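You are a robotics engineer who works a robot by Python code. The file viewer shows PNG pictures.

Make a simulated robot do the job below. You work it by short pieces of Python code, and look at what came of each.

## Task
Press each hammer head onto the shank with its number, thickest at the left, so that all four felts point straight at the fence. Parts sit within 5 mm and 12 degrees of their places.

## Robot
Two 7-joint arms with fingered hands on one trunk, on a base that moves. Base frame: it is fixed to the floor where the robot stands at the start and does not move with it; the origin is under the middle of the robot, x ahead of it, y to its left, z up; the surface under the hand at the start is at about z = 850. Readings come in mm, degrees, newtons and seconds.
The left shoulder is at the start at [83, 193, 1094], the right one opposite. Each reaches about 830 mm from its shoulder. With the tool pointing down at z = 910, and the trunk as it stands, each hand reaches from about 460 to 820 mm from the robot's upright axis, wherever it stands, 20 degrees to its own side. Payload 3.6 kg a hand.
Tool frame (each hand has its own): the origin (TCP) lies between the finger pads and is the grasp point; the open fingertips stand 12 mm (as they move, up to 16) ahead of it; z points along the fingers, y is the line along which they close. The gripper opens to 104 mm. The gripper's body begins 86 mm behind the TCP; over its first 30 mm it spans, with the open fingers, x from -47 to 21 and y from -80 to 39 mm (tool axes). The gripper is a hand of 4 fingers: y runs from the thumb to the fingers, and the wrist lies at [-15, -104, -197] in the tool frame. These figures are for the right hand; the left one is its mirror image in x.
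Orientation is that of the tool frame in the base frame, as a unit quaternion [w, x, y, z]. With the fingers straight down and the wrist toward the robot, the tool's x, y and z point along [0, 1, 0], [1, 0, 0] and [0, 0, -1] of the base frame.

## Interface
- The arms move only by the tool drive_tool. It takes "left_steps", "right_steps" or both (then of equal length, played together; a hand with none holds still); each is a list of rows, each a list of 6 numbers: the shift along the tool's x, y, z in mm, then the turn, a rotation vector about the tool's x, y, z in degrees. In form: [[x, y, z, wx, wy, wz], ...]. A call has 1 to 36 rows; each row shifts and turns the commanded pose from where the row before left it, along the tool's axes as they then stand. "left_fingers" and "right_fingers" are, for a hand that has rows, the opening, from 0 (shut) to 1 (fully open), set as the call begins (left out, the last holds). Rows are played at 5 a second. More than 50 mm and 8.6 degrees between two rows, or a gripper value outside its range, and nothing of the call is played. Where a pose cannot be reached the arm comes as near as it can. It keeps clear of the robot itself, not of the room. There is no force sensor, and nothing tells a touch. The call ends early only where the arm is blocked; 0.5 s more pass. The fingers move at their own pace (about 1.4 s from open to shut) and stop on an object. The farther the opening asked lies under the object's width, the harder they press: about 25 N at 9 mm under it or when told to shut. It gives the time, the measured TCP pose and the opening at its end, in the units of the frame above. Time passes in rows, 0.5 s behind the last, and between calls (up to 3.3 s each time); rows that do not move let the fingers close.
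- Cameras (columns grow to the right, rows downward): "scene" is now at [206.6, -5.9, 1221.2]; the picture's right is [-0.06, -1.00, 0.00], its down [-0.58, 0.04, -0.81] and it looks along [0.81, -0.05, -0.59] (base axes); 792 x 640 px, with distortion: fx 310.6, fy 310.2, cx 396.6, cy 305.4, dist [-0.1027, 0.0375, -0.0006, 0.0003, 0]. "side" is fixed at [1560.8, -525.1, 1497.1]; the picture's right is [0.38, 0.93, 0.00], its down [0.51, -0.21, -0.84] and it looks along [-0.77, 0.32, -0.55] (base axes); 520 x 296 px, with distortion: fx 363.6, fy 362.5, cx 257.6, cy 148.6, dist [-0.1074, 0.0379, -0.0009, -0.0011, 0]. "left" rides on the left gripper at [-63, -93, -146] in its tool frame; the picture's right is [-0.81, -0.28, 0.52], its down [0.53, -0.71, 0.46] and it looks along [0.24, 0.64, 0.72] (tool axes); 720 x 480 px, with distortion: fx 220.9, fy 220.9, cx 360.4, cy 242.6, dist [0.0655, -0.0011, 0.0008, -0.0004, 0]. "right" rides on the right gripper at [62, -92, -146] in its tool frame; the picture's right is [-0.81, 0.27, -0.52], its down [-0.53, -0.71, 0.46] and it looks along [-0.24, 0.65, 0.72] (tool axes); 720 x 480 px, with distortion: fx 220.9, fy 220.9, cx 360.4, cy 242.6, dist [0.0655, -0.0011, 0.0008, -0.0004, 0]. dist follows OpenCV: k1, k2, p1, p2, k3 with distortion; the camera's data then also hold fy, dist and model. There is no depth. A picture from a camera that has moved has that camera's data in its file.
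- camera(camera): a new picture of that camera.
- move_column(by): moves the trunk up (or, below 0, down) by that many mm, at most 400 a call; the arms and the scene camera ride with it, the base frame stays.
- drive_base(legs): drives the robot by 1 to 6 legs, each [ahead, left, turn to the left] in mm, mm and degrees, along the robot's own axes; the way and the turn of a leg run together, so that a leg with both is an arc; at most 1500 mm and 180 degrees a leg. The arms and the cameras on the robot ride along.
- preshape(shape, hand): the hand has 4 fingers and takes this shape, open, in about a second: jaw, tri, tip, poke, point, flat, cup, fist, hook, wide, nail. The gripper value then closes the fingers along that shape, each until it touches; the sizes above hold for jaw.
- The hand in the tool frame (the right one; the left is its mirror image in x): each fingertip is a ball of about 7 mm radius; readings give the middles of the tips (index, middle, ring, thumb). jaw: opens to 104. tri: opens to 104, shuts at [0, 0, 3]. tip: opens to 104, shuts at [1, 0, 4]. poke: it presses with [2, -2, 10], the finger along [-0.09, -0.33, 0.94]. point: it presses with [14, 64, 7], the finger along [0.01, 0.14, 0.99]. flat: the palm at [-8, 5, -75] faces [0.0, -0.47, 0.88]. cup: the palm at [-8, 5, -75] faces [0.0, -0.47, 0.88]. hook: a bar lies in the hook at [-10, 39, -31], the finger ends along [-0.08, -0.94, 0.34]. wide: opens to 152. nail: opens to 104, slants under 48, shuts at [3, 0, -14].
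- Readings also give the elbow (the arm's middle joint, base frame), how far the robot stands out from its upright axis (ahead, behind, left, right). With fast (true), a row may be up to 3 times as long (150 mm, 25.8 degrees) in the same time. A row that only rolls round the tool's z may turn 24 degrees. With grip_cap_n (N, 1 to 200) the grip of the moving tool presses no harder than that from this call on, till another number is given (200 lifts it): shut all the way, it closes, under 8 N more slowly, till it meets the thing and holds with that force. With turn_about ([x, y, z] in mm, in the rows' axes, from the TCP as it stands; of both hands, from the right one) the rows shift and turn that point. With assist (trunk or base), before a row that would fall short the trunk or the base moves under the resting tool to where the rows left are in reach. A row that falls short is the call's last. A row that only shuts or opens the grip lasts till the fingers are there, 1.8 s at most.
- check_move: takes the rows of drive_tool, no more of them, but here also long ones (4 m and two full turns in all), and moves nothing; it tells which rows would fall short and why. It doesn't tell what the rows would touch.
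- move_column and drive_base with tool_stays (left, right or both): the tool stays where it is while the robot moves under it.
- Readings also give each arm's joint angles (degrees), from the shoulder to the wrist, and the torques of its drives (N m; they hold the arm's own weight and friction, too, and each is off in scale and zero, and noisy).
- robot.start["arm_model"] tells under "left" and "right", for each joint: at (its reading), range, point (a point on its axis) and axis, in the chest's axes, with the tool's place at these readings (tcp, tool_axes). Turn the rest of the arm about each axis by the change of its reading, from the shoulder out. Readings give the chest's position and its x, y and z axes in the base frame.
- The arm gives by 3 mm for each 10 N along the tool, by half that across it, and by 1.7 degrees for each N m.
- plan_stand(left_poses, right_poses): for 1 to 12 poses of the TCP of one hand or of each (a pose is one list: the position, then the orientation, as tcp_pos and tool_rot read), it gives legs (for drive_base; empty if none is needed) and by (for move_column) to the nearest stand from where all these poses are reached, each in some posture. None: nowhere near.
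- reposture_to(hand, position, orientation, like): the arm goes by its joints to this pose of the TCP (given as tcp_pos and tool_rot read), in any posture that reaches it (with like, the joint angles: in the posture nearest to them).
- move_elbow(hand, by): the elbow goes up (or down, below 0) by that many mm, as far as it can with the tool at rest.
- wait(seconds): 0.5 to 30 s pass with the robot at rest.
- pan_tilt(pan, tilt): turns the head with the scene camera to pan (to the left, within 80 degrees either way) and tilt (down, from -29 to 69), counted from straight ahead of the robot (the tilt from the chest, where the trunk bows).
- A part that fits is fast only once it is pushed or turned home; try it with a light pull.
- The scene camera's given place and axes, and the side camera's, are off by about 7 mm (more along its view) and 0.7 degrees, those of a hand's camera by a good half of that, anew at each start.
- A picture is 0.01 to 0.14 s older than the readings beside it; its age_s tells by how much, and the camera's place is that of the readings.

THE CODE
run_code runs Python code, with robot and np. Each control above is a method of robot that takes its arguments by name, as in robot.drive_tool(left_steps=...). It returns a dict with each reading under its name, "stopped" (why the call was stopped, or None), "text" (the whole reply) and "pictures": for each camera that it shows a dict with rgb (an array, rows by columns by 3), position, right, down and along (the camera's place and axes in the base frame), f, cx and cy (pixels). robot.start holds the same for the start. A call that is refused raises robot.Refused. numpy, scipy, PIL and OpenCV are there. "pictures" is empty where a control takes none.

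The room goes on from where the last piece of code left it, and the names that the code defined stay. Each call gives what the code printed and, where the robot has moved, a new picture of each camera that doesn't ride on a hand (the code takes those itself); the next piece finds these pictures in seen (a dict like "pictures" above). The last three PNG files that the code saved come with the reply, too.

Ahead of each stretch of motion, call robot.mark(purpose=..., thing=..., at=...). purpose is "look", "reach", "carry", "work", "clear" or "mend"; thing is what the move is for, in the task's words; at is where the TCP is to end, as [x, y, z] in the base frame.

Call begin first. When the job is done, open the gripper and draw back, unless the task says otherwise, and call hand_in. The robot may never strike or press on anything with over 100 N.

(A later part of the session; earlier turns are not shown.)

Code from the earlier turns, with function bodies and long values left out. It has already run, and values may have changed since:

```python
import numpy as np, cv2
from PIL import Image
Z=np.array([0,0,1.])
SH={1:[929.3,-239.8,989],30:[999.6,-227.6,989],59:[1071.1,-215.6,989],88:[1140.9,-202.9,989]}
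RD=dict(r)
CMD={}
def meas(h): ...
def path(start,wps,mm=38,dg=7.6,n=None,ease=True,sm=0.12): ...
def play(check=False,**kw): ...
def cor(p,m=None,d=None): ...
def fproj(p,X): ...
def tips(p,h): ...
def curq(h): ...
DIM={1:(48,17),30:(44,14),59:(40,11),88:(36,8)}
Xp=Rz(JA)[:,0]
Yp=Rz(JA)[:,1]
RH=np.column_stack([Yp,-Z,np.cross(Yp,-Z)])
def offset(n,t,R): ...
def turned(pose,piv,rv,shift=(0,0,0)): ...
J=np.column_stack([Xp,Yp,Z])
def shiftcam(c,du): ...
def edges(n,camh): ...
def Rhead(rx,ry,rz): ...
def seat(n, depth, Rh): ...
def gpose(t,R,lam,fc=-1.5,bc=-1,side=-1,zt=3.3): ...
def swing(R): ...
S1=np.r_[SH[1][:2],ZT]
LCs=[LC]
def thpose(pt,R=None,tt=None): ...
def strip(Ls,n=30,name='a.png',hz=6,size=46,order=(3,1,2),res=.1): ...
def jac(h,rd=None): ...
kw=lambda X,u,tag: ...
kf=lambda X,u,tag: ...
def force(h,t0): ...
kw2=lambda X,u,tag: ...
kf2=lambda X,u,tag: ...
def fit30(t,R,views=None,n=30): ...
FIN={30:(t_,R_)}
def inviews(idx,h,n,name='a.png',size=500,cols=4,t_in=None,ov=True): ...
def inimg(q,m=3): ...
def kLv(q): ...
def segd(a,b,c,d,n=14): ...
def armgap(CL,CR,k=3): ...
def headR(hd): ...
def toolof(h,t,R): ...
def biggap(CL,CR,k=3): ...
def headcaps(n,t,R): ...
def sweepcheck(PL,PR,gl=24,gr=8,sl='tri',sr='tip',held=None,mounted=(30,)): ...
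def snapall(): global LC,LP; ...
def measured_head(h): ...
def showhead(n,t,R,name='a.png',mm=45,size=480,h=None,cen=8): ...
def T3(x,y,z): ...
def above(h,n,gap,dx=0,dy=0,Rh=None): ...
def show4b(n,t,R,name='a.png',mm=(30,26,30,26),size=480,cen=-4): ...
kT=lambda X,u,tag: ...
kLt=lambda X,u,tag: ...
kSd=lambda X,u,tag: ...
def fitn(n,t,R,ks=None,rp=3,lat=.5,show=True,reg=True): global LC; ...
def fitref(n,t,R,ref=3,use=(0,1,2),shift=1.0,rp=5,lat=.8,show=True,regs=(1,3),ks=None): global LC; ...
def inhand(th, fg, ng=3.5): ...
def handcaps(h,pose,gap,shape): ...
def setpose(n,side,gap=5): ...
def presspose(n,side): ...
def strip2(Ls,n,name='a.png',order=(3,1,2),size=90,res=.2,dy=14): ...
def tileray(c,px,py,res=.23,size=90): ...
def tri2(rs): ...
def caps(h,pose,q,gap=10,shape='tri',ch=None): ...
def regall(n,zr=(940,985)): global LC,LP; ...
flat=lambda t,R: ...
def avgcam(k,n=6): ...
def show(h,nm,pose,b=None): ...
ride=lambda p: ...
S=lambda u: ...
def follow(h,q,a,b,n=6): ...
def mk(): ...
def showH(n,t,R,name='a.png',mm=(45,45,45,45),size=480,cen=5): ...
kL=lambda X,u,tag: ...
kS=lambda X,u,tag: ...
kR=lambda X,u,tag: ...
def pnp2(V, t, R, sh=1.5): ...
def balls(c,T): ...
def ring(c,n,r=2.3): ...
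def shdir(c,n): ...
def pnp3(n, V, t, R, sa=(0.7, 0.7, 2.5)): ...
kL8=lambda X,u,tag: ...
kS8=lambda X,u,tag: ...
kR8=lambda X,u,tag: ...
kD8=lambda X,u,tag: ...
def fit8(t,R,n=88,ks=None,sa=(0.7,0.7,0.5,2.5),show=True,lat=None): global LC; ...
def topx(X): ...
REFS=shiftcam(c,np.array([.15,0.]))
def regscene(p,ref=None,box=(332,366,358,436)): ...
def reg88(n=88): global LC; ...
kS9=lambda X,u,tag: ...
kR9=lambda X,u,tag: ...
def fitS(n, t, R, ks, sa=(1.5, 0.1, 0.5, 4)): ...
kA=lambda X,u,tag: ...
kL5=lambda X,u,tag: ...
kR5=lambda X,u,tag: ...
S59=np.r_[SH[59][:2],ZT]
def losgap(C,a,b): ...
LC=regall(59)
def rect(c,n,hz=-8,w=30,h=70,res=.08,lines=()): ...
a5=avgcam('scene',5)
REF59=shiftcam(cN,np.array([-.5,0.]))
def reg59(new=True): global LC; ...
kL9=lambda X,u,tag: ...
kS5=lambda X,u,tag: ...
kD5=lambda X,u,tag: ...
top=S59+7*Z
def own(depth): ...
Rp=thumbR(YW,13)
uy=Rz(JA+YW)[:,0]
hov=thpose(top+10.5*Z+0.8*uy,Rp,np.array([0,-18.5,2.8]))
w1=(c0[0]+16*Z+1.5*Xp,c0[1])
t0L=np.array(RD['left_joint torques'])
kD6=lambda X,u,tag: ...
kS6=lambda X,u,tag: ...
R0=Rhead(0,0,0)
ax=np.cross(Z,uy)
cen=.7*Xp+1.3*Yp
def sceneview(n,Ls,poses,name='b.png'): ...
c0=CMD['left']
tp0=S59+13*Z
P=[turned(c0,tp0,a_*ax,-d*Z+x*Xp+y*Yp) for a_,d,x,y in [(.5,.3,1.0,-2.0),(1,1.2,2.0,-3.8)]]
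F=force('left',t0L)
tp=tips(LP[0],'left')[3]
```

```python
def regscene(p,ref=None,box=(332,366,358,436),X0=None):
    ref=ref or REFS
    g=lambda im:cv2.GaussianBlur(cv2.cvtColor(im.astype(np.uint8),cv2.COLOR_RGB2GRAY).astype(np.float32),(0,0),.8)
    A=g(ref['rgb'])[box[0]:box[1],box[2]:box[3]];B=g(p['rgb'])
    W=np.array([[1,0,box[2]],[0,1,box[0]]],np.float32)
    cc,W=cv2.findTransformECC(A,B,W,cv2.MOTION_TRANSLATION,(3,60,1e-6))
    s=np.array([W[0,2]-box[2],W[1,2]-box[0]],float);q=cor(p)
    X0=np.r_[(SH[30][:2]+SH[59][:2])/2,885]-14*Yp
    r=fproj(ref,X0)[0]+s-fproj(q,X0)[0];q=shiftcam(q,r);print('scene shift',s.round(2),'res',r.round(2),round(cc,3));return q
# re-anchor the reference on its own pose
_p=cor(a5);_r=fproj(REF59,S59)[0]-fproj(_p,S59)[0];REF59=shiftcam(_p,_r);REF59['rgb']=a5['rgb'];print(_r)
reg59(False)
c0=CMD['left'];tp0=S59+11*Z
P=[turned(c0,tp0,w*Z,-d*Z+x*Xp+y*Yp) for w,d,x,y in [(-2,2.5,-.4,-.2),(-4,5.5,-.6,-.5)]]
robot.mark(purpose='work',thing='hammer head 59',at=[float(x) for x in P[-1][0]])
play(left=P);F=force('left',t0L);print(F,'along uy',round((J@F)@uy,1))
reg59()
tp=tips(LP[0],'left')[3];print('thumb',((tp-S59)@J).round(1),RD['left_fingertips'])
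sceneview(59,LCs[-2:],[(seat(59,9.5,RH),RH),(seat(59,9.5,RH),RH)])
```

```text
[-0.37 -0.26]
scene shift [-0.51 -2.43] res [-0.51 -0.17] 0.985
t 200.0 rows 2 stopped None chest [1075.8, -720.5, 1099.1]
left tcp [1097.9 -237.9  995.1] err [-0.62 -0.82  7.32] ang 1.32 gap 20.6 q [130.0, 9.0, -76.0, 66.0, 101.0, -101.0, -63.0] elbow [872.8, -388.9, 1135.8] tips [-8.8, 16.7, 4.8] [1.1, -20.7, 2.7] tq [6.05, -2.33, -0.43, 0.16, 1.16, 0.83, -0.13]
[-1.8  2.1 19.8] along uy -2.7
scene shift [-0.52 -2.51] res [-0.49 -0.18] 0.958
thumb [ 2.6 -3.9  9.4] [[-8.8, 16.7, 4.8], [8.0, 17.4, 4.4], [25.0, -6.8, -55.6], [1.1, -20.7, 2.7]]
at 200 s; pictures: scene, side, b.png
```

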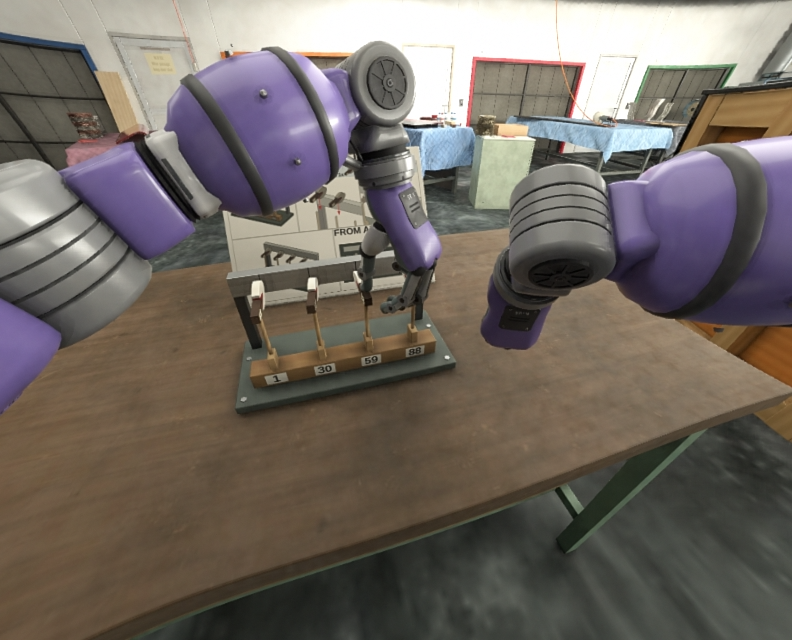

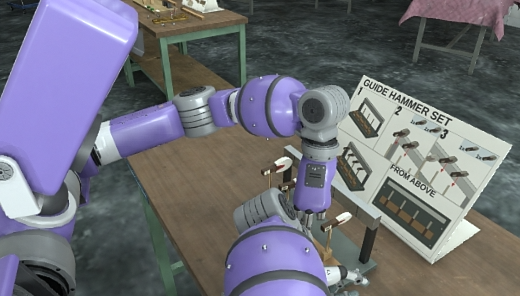

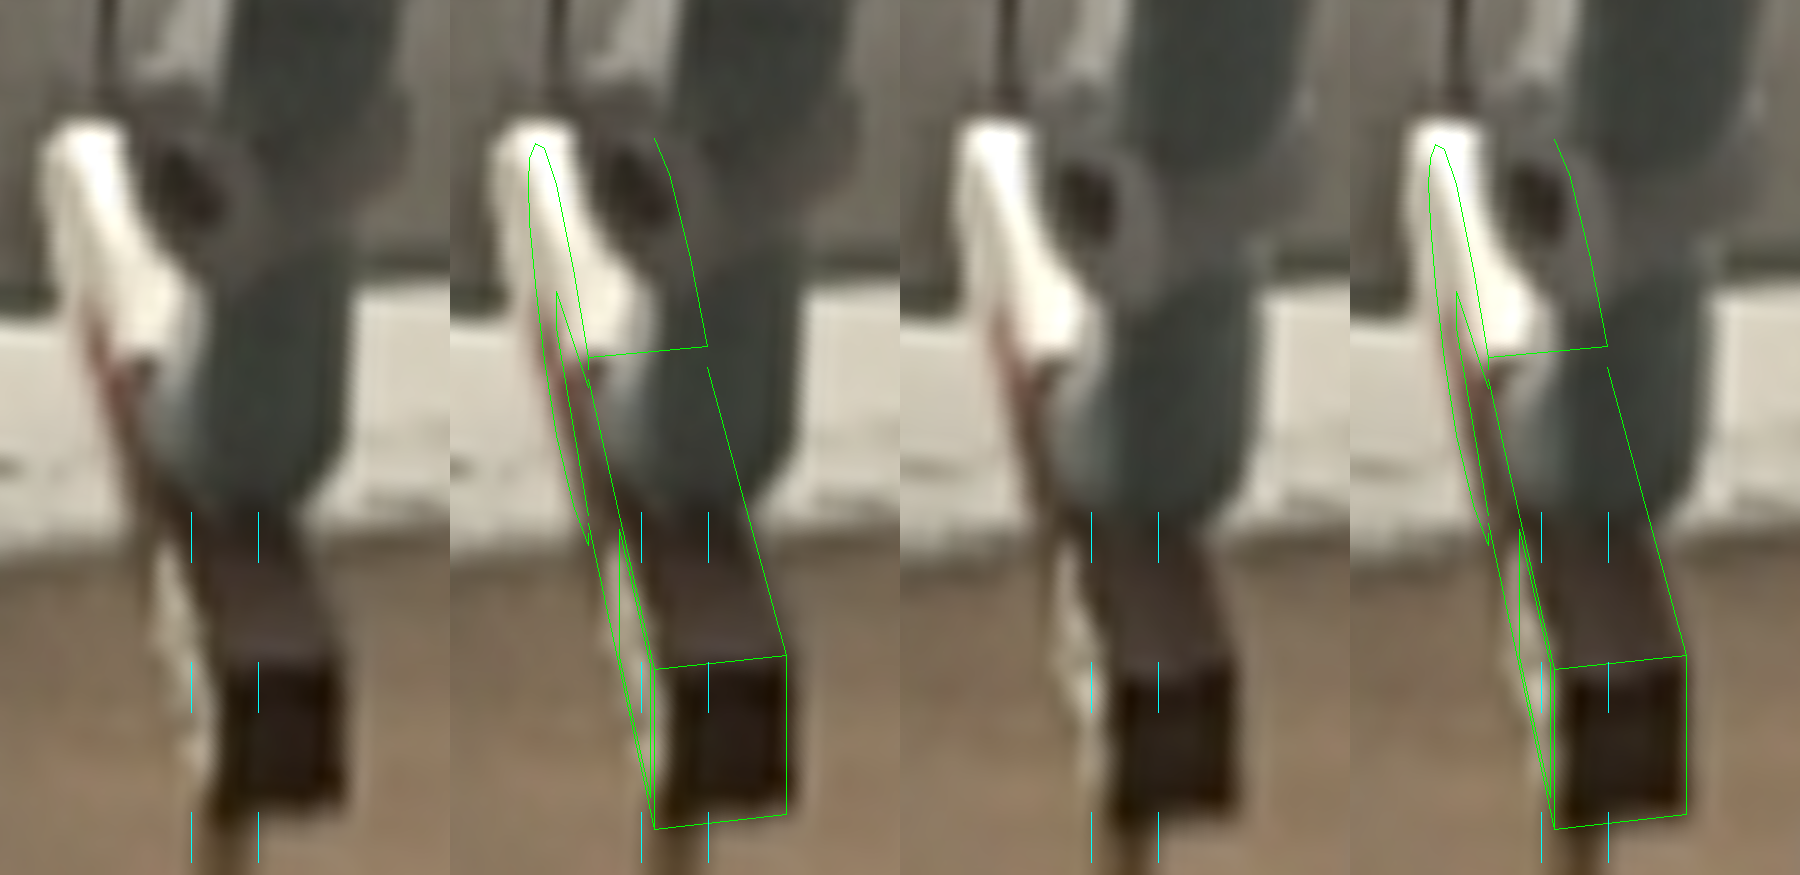

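```python
c0=CMD['left'];tp0=S59+11*Z
P=[turned(c0,tp0,w*Z,-d*Z+x*Xp+y*Yp) for w,d,x,y in [(-1,.6,-.8,1.),(-2,1.2,-1.4,1.8)]]
robot.mark(purpose='work',thing='hammer head 59',at=[float(x) for x in P[-1][0]])
play(left=P);F=force('left',t0L);print(F,'along uy',round((J@F)@uy,1))
reg59()
tp=tips(LP[0],'left')[3];print('thumb',((tp-S59)@J).round(1),RD['left_fingertips'])
sceneview(59,LCs[-2:],[(seat(59,9.5,RH),RH),(seat(59,9.5,RH),RH)])
```

```text
t 200.8 rows 2 stopped None chest [1075.9, -720.5, 1099.1]
left tcp [1096.2 -236.2  996.7] err [-0.08  0.04 10.12] ang 1.53 gap 21.1 q [130.0, 9.0, -76.0, 65.0, 101.0, -102.0, -65.0] elbow [872.8, -388.9, 1135.8] tips [-8.8, 16.7, 4.8] [0.3, -19.1, 3.6] tq [4.66, -1.93, -1.08, 0.14, 1.33, 0.56, 0.05]
[-0.2  3.  22.3] along uy -2.2
scene shift [-0.58 -2.47] res [-0.51 -0.14] 0.968
thumb [ 1.9 -2.9  9.7] [[-8.8, 16.7, 4.8], [8.0, 17.4, 4.4], [25.0, -6.8, -55.6], [0.3, -19.1, 3.6]]
at 201 s; pictures: scene, side, b.png
```

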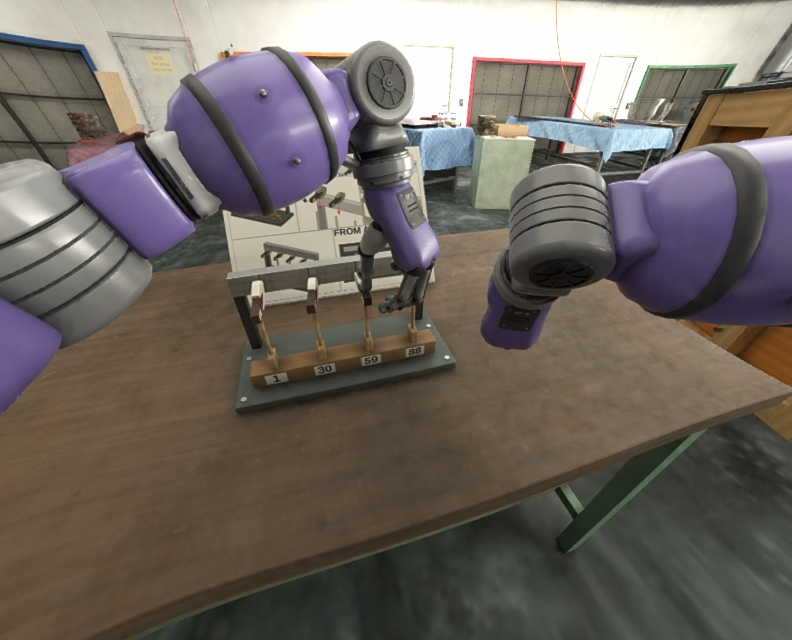

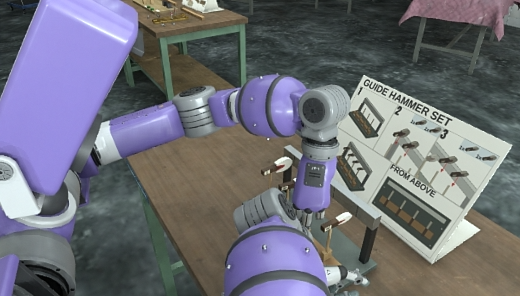

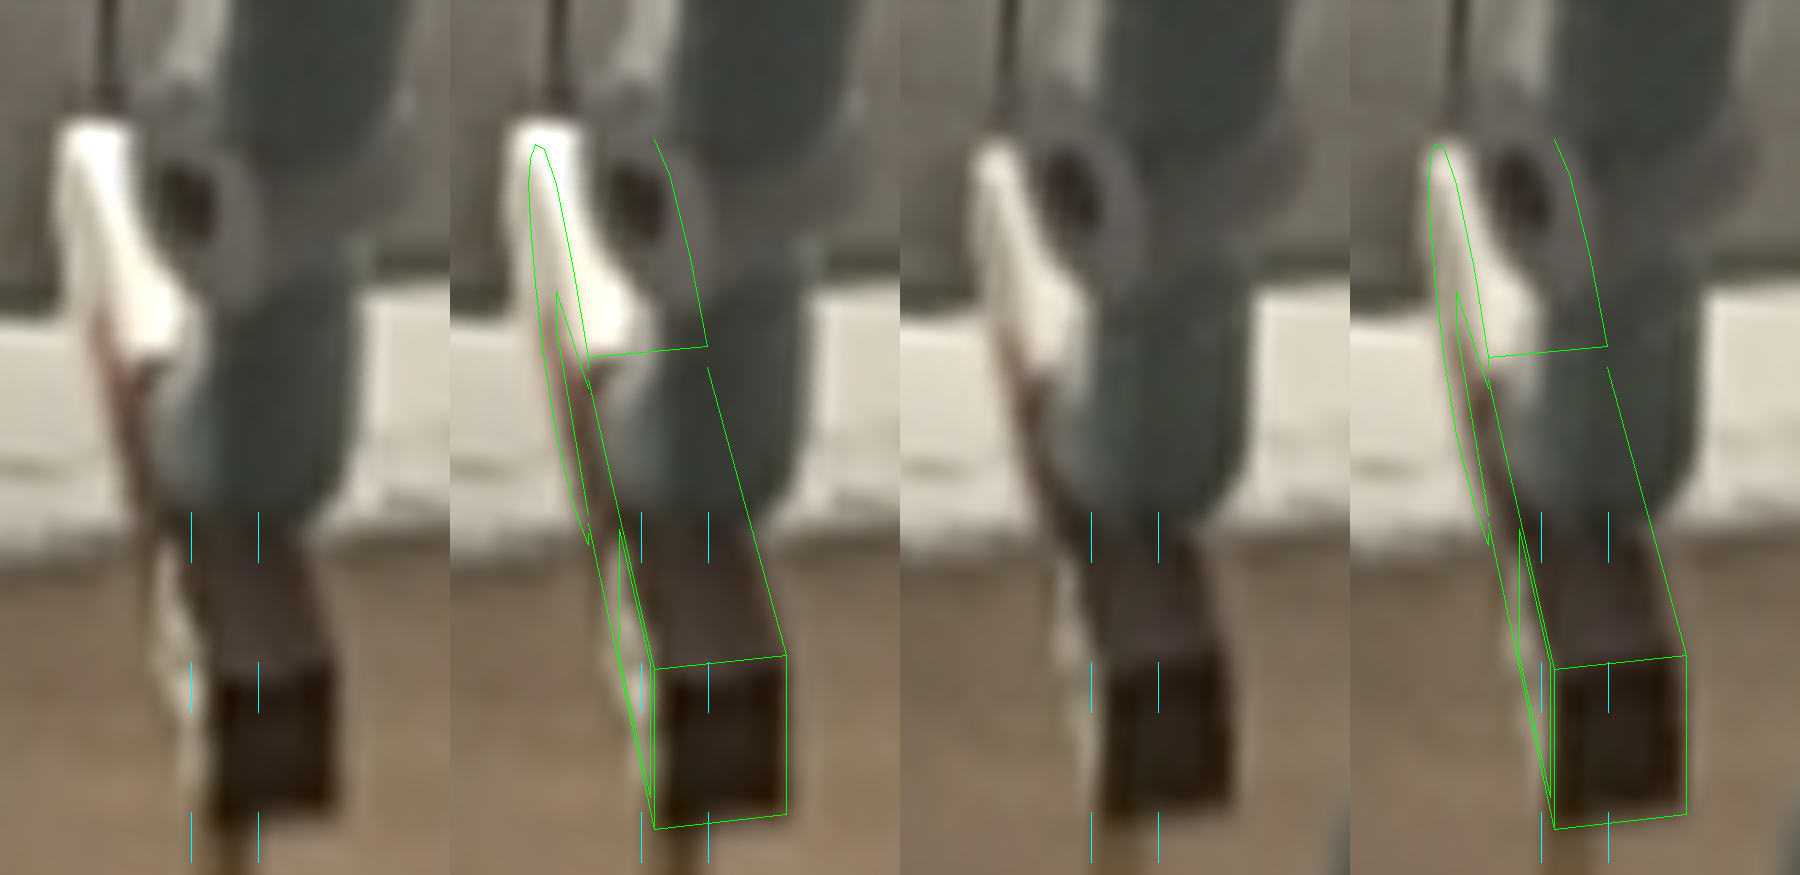

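```python
import inspect
reg59()
Image.fromarray(LP[1]['rgb']).save('a.png')
Image.fromarray(LP[2]['rgb']).resize((1040,592),Image.LANCZOS).save('c.png')
sceneview(30,[LC,LC],[FIN[30],(seat(30,9.5,RH),RH)])
```

```text
scene shift [-0.58 -2.46] res [-0.5  -0.13] 0.968
at 201 s; pictures: a.png, c.png, b.png
```

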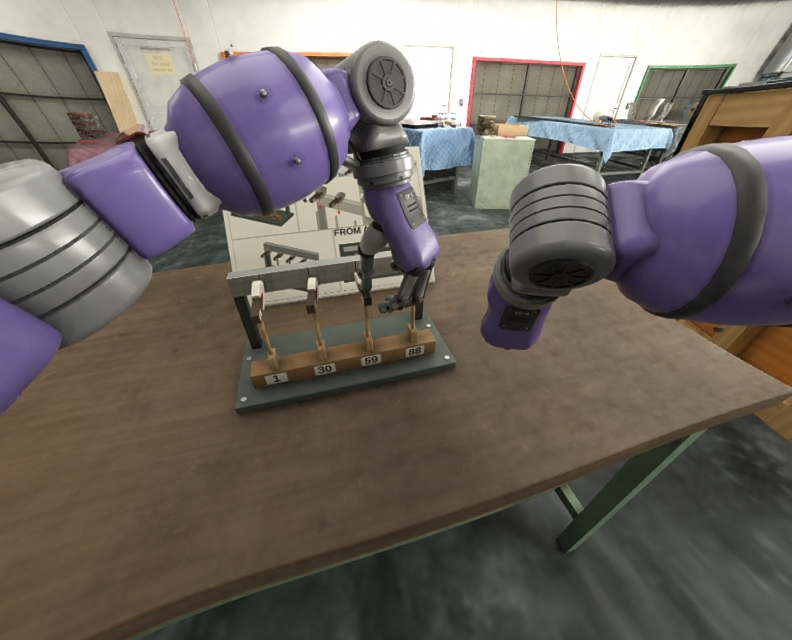

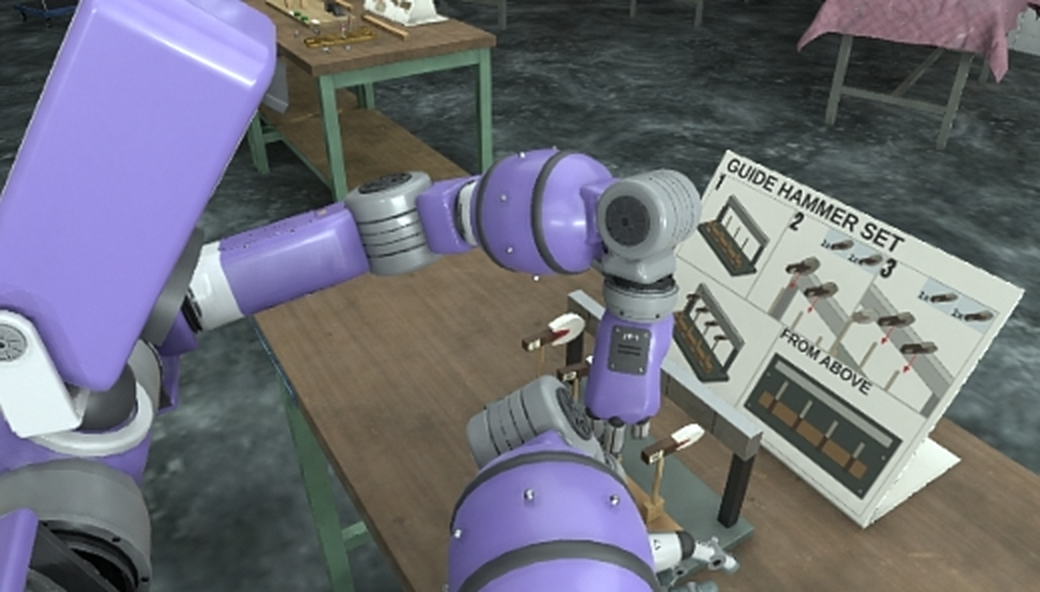

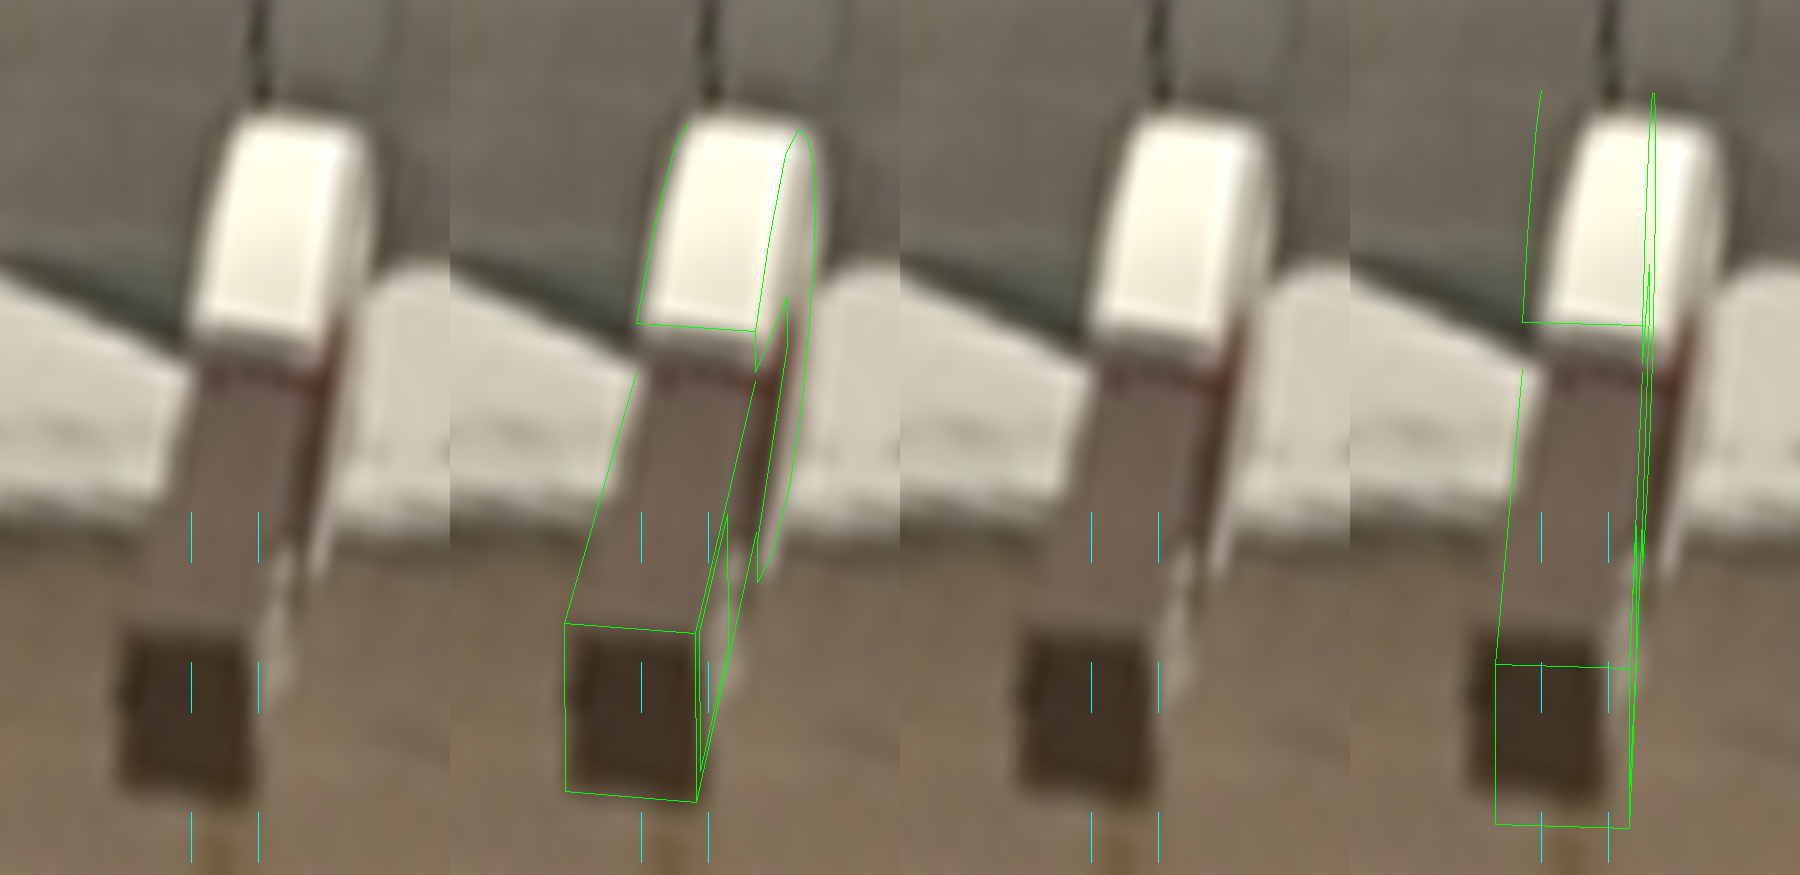

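```python
Image.fromarray(LP[3]['rgb']).resize((1440,960),Image.LANCZOS).save('a.png')
Image.fromarray(LP[0]['rgb']).save('b.png')
t30,R30=FIN[30];offset(30,t30,R30);print(swing(R30))
G=gpose(t30,R30,-3,fc=-1.5,bc=-1.5,side=-1,zt=3.6);print(G)
print({k:RD[k] for k in RD if 'joint' in k or 'opening' in k or 'elbow' in k or 'chest' in k})
print(DIM)
```

```text
mouth dX 0.04 dY 2.31 gap -9.47 | rot about X -4.8 Y -0.9 Z -5.8
(np.float64(4.855344616472188), np.float64(-5.777951042101658), array([4.81, 0.68, 0.  ]))
(array([1009.03, -233.02,  993.69]), array([[-0.08,  1.  ,  0.03],
       [ 0.99,  0.09, -0.13],
       [-0.13,  0.02, -0.99]]))
{'left_joint angles': [130.4, 9.0, -75.8, 65.4, 101.0, -101.7, -65.3], 'left_joint torques': [4.66, -1.93, -1.08, 0.14, 1.33, 0.56, 0.05], 'left_elbow': [872.8, -388.9, 1135.8], 'right_joint angles': [138.3, 48.0, -98.1, 123.5, 65.7, -87.0, -88.9], 'right_joint torques': [11.6, -0.88, 6.54, -0.16, -0.64, -0.15, 0.08], 'right_elbow': [1490.6, -491.8, 1141.7], 'chest position': [1075.9, -720.5, 1099.1], 'chest axes': [[0.0275, 0.8361, -0.5478], [-0.9995, 0.0329, -0.0001], [0.0179, 0.5475, 0.8366]], "left joints allow a turn about the tool's z of": [40.0, -110.0], "right joints allow a turn about the tool's z of": [340.0, -110.0]}
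{1: (48, 17), 30: (44, 14), 59: (40, 11), 88: (36, 8)}
at 201 s; pictures: a.png, b.png
```

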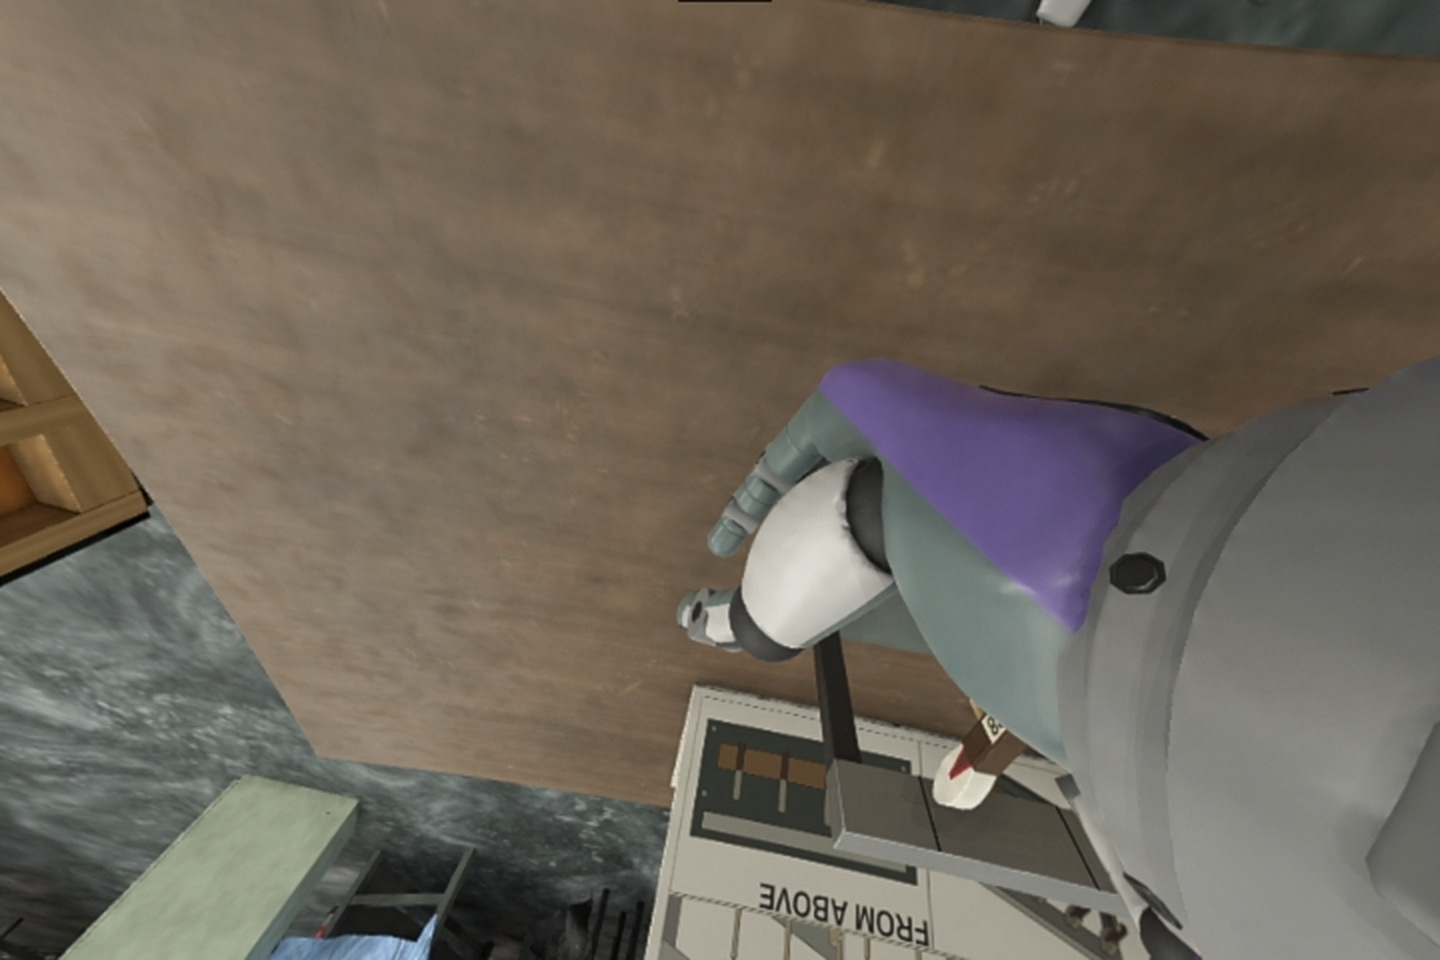

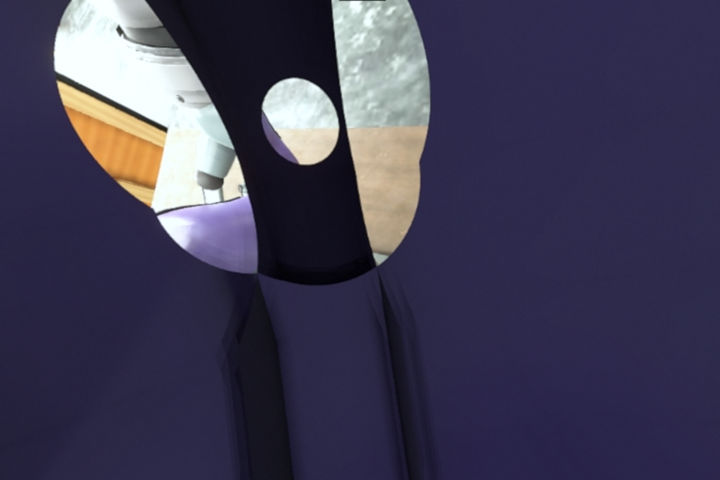

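```python
pm,Rm=meas('left')
t30,R30=FIN[30]
for lam in (-3,-10,5):
  for tilt in (0,-8,8):
    G=gpose(t30,R30,lam,fc=-1.5,bc=-1.5,side=-1,zt=3.6)
    G=turned(G,G[0]+G[1][:,2]*3.6,tilt*G[1][:,0])
    A=(G[0]+28*Z,G[1])
    q,m=follow('left',curq('left'),(pm+35*Z,Rm),A,8);q,m2=follow('left',q,A,G,3)
    C=caps('left',G,q,25,'tri');env={}
    for n in (1,59,88): env.update({'%d%s'%(n,k):v for k,v in headcaps(n,seat(n,9.5,RH),RH).items()})
    env['fence']=(S1+84*Yp-45*Xp-4*Z,S1+84*Yp+255*Xp-4*Z,17)
    own=headcaps(30,t30,R30)
    print(lam,tilt,np.round(q),m,m2,'cam-fore',armgap({'cam':C['cam']},{'fore':C['fore']}),armgap(C,env,2),armgap(C,own,4))
C=caps('left',meas('left'),curq('left'),20,'tri');print('now',armgap({'cam':C['cam']},{'fore':C['fore']}))
pr,Rr=CMD['right']
def clear_of_ray(C,X):
    c=LC[2]['position'];return min((round(segd(a[0],a[1],c,X)-a[2]),k) for k,a in C.items())
for d in ([0,0,0],[60,-60,20],[100,-60,20],[100,-100,20],[140,-80,30],[140,-120,0],[100,-120,-10]):
    E=(pr+d,Rr);q,m=follow('right',curq('right'),(pr,Rr),E,6);C=caps('right',E,q,100,'tip')
    print(d,np.round(q),m,[clear_of_ray(C,np.r_[SH[n][:2],985]) for n in SH],C['upper'][1].round())
```

```text
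-3 0 [118.  34. -63.  77. 110. -87. -35.] 13.871528671309235 26.563404031971743 cam-fore [(-13, 'cam', 'fore')] [(21, 'f1b', '59feltU'), (22, 'f1a', '59feltU')] [(5, 'thumb', 'wood'), (6, 'f0c', 'wood'), (6, 'f1c', 'wood'), (8, 'f1c', 'felt')]
-3 -8 [112.  36. -56.  80. 111. -84. -36.] 14.192988636779049 29.932998620540232 cam-fore [(-11, 'cam', 'fore')] [(26, 'thumb', '1feltU'), (27, 'f1b', '59feltU')] [(5, 'thumb', 'wood'), (6, 'f0c', 'wood'), (6, 'f1c', 'wood'), (8, 'f1c', 'felt')]
-3 8 [124.  31. -70.  74. 109. -90. -34.] 13.550496750240029 23.097224576636165 cam-fore [(-14, 'cam', 'fore')] [(14, 'f1a', '59feltU'), (15, 'f1b', '59feltU')] [(5, 'thumb', 'wood'), (6, 'f0c', 'wood'), (6, 'f1c', 'wood'), (8, 'f1c', 'felt')]
-10 0 [119.  31. -64.  69. 114. -92. -36.] 13.2068651810211 21.995423978574294 cam-fore [(-17, 'cam', 'fore')] [(19, 'f1a', '59feltU'), (19, 'f1b', '59feltU')] [(5, 'thumb', 'wood'), (6, 'f0c', 'wood'), (6, 'f1c', 'wood'), (8, 'f1c', 'felt')]
-10 -8 [113.  33. -56.  72. 114. -89. -36.] 13.5457816129437 25.541281267739507 cam-fore [(-15, 'cam', 'fore')] [(25, 'f1b', '59feltU'), (25, 'thumb', '1feltU')] [(5, 'thumb', 'wood'), (6, 'f1c', 'wood'), (7, 'f0c', 'wood'), (8, 'f1c', 'felt')]
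-10 8 [124.  27. -71.  65. 114. -95. -36.] 12.872080056667272 18.403878434275867 cam-fore [(-20, 'cam', 'fore')] [(12, 'f1a', '59feltU'), (13, 'f1b', '59feltU')] [(5, 'thumb', 'wood'), (6, 'f0c', 'wood'), (6, 'f1c', 'wood'), (8, 'f1c', 'felt')]
5 0 [118.  37. -62.  86. 105. -82. -34.] 14.608820357945717 31.469767464407752 cam-fore [(-7, 'cam', 'fore')] [(23, 'f1b', '59feltU'), (24, 'f1a', '59feltU')] [(5, 'thumb', 'wood'), (6, 'f0c', 'wood'), (6, 'f1c', 'wood'), (8, 'f1c', 'felt')]
5 -8 [111.  40. -55.  88. 107. -79. -37.] 14.909848241121068 34.866912404501704 cam-fore [(-7, 'cam', 'fore')] [(27, 'thumb', '1feltU'), (28, 'f1b', '59feltU')] [(5, 'thumb', 'wood'), (6, 'f0c', 'wood'), (6, 'f1c', 'wood'), (8, 'f1c', 'felt')]
5 8 [123.  34. -69.  84. 104. -86. -32.] 14.304128007098797 27.89172761023842 cam-fore [(-8, 'cam', 'fore')] [(17, 'f1a', '59feltU'), (17, 'f1b', '59feltU')] [(5, 'thumb', 'wood'), (6, 'f0c', 'wood'), (6, 'f1c', 'wood'), (8, 'f1c', 'felt')]
now [(-51, 'cam', 'fore')]
[0, 0, 0] [131.  48. -89. 123.  63. -92. -92.] 21.27407254803748 [(18, 'wrist'), (6, 'wrist'), (15, 'wrist'), (31, 'neck')] [1488. -489. 1118.]
[60, -60, 20] [130.  64. -82. 136.  68. -95. -97.] 8.357209171858244 [(56, 'wrist'), (47, 'wrist'), (52, 'wrist'), (64, 'wrist')] [1542. -557. 1112.]
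[100, -60, 20] [ 126.   71.  -78.  135.   68.  -92. -105.] 9.35719129735051 [(72, 'wrist'), (62, 'wrist'), (53, 'wrist'), (57, 'wrist')] [1559. -593. 1101.]
[100, -100, 20] [ 126.   76.  -75.  143.   70.  -94. -102.] 1.303542335326398 [(91, 'wrist'), (87, 'wrist'), (85, 'wrist'), (91, 'wrist')] [1568. -618. 1100.]
[140, -80, 30] [ 123.   80.  -71.  136.   71.  -91. -113.] 8.135453771670939 [(93, 'wrist'), (79, 'wrist'), (72, 'wrist'), (70, 'wrist')] [1574. -641. 1097.]
[140, -120, 0] [ 116.   88.  -70.  143.   68.  -87. -109.] -1 [(132, 'wrist'), (120, 'wrist'), (115, 'wrist'), (113, 'wrist')] [1581. -682. 1093.]
[100, -120, -10] [124.  73. -80. 143.  64. -93. -97.] -1 [(105, 'wrist'), (95, 'wrist'), (93, 'wrist'), (101, 'wrist')] [1564. -604. 1095.]
at 201 s; pictures: none, as the robot has not moved
```

```python
p0,R0=CMD['left'];pr,Rr=CMD['right']
PL=[(p0+dz*Z,R0) for dz in (6,18,36,46)]
Er=(pr+np.array([70,-45,25.]),Rr)
PR=path((pr,Rr),[Er],n=4)
play(check=True,left=PL,right=PR)
```

```text
every row is in reach
left fingertips at the last pose, as now bent (base frame): [[1101.0, -253.0, 1021.0], [1111.0, -239.0, 1021.0], [1124.0, -227.0, 1086.0], [1081.0, -225.0, 1037.0]]
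right fingertips at the last pose, as now bent (base frame): [[1350.0, -282.0, 980.0], [1331.0, -320.0, 1016.0], [1312.0, -321.0, 1022.0], [1353.0, -272.0, 1014.0]]
at 201 s; pictures: scene, side
```

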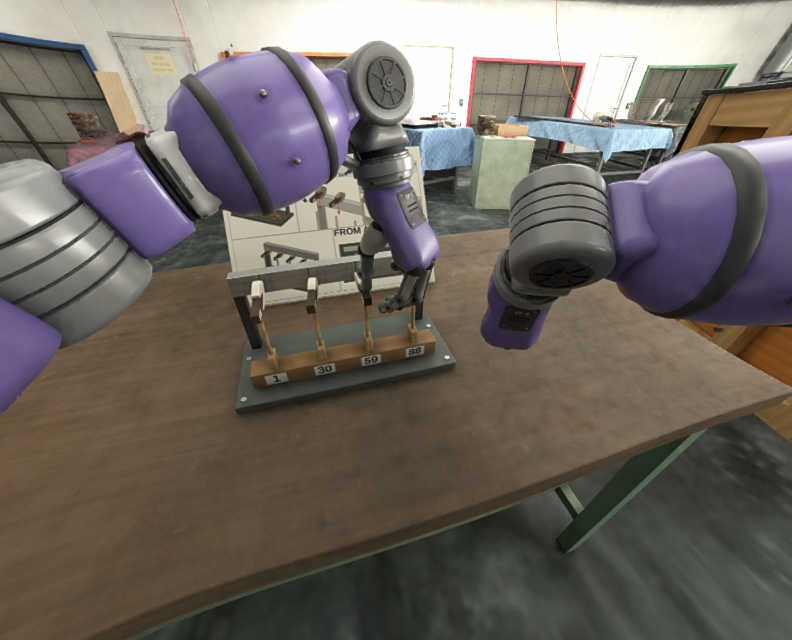

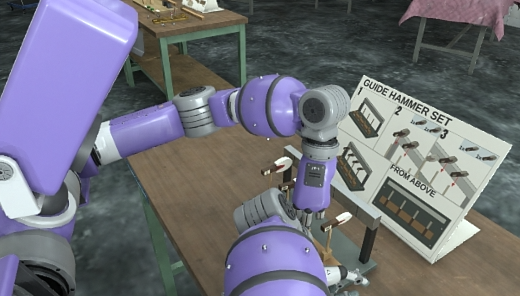

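```python
c=LC[1]
def ray(c,u):
    p=cv2.undistortPoints(np.array([[u]],float),np.array([[310.6,0,396.6],[0,310.2,305.4],[0,0,1]]),np.array([-0.1027,0.0375,-0.0006,0.0003,0]))[0,0]
    return c['right']*p[0]+c['down']*p[1]+c['along']
for u in [(758,412),(790,440),(690,325)]:
    d=ray(c,u);print(u,(c['position']+d*(0-c['position'][2])/d[2]).round())
d=ray(c,(790,393));print('table corner',(c['position']+d*(850-c['position'][2])/d[2]).round())
PL=[(p0+dz*Z,R0) for dz in (6,19,40,52)]
robot.mark(purpose='clear',thing='hammer head 59',at=[float(x) for x in PL[-1][0]])
r=play(left=PL,right=PR,right_fingers=1.0)
reg59()
Image.fromarray(LP[2]['rgb']).crop((240,130,400,270)).resize((1280,1120),Image.BICUBIC).save('c.png')
sceneview(59,[LC,LC],[(seat(59,9.5,RH),RH)]*2)
```

```text
(758, 412) [2872.   83.    0.]
(790, 440) [2846.  -46.    0.]
(690, 325) [3141.  709.    0.]
table corner [1708. -349.  850.]
t 202.1 rows 4 stopped None chest [1076.8, -718.8, 1098.7]
left tcp [1095.3 -237.8 1037.9] err [-0.98 -1.56 -0.68] ang 0.32 gap 20.8 q [136.0, 7.0, -77.0, 60.0, 107.0, -104.0, -67.0] elbow [881.4, -390.3, 1163.8] tips [-8.8, 16.7, 4.8] [-0.2, -16.3, 3.2] tq [15.28, -1.04, 3.47, -0.57, 0.36, 0.16, -0.15]
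right tcp [1350.6 -281.4  997.5] err [ 0.61 -1.88 -2.5 ] ang 0.56 gap 98.9 q [143.0, 65.0, -96.0, 133.0, 70.0, -88.0, -97.0] elbow [1546.1, -564.6, 1135.1] tips [0.2, 58.1, 1.9] [-0.2, -58.5, 1.6] tq [8.45, -1.88, 6.15, -0.15, -0.63, -0.14, 0.12]
scene shift [-0.58 -2.45] res [-0.51 -0.25] 0.978
at 202 s; pictures: scene, side, c.png, b.png
```

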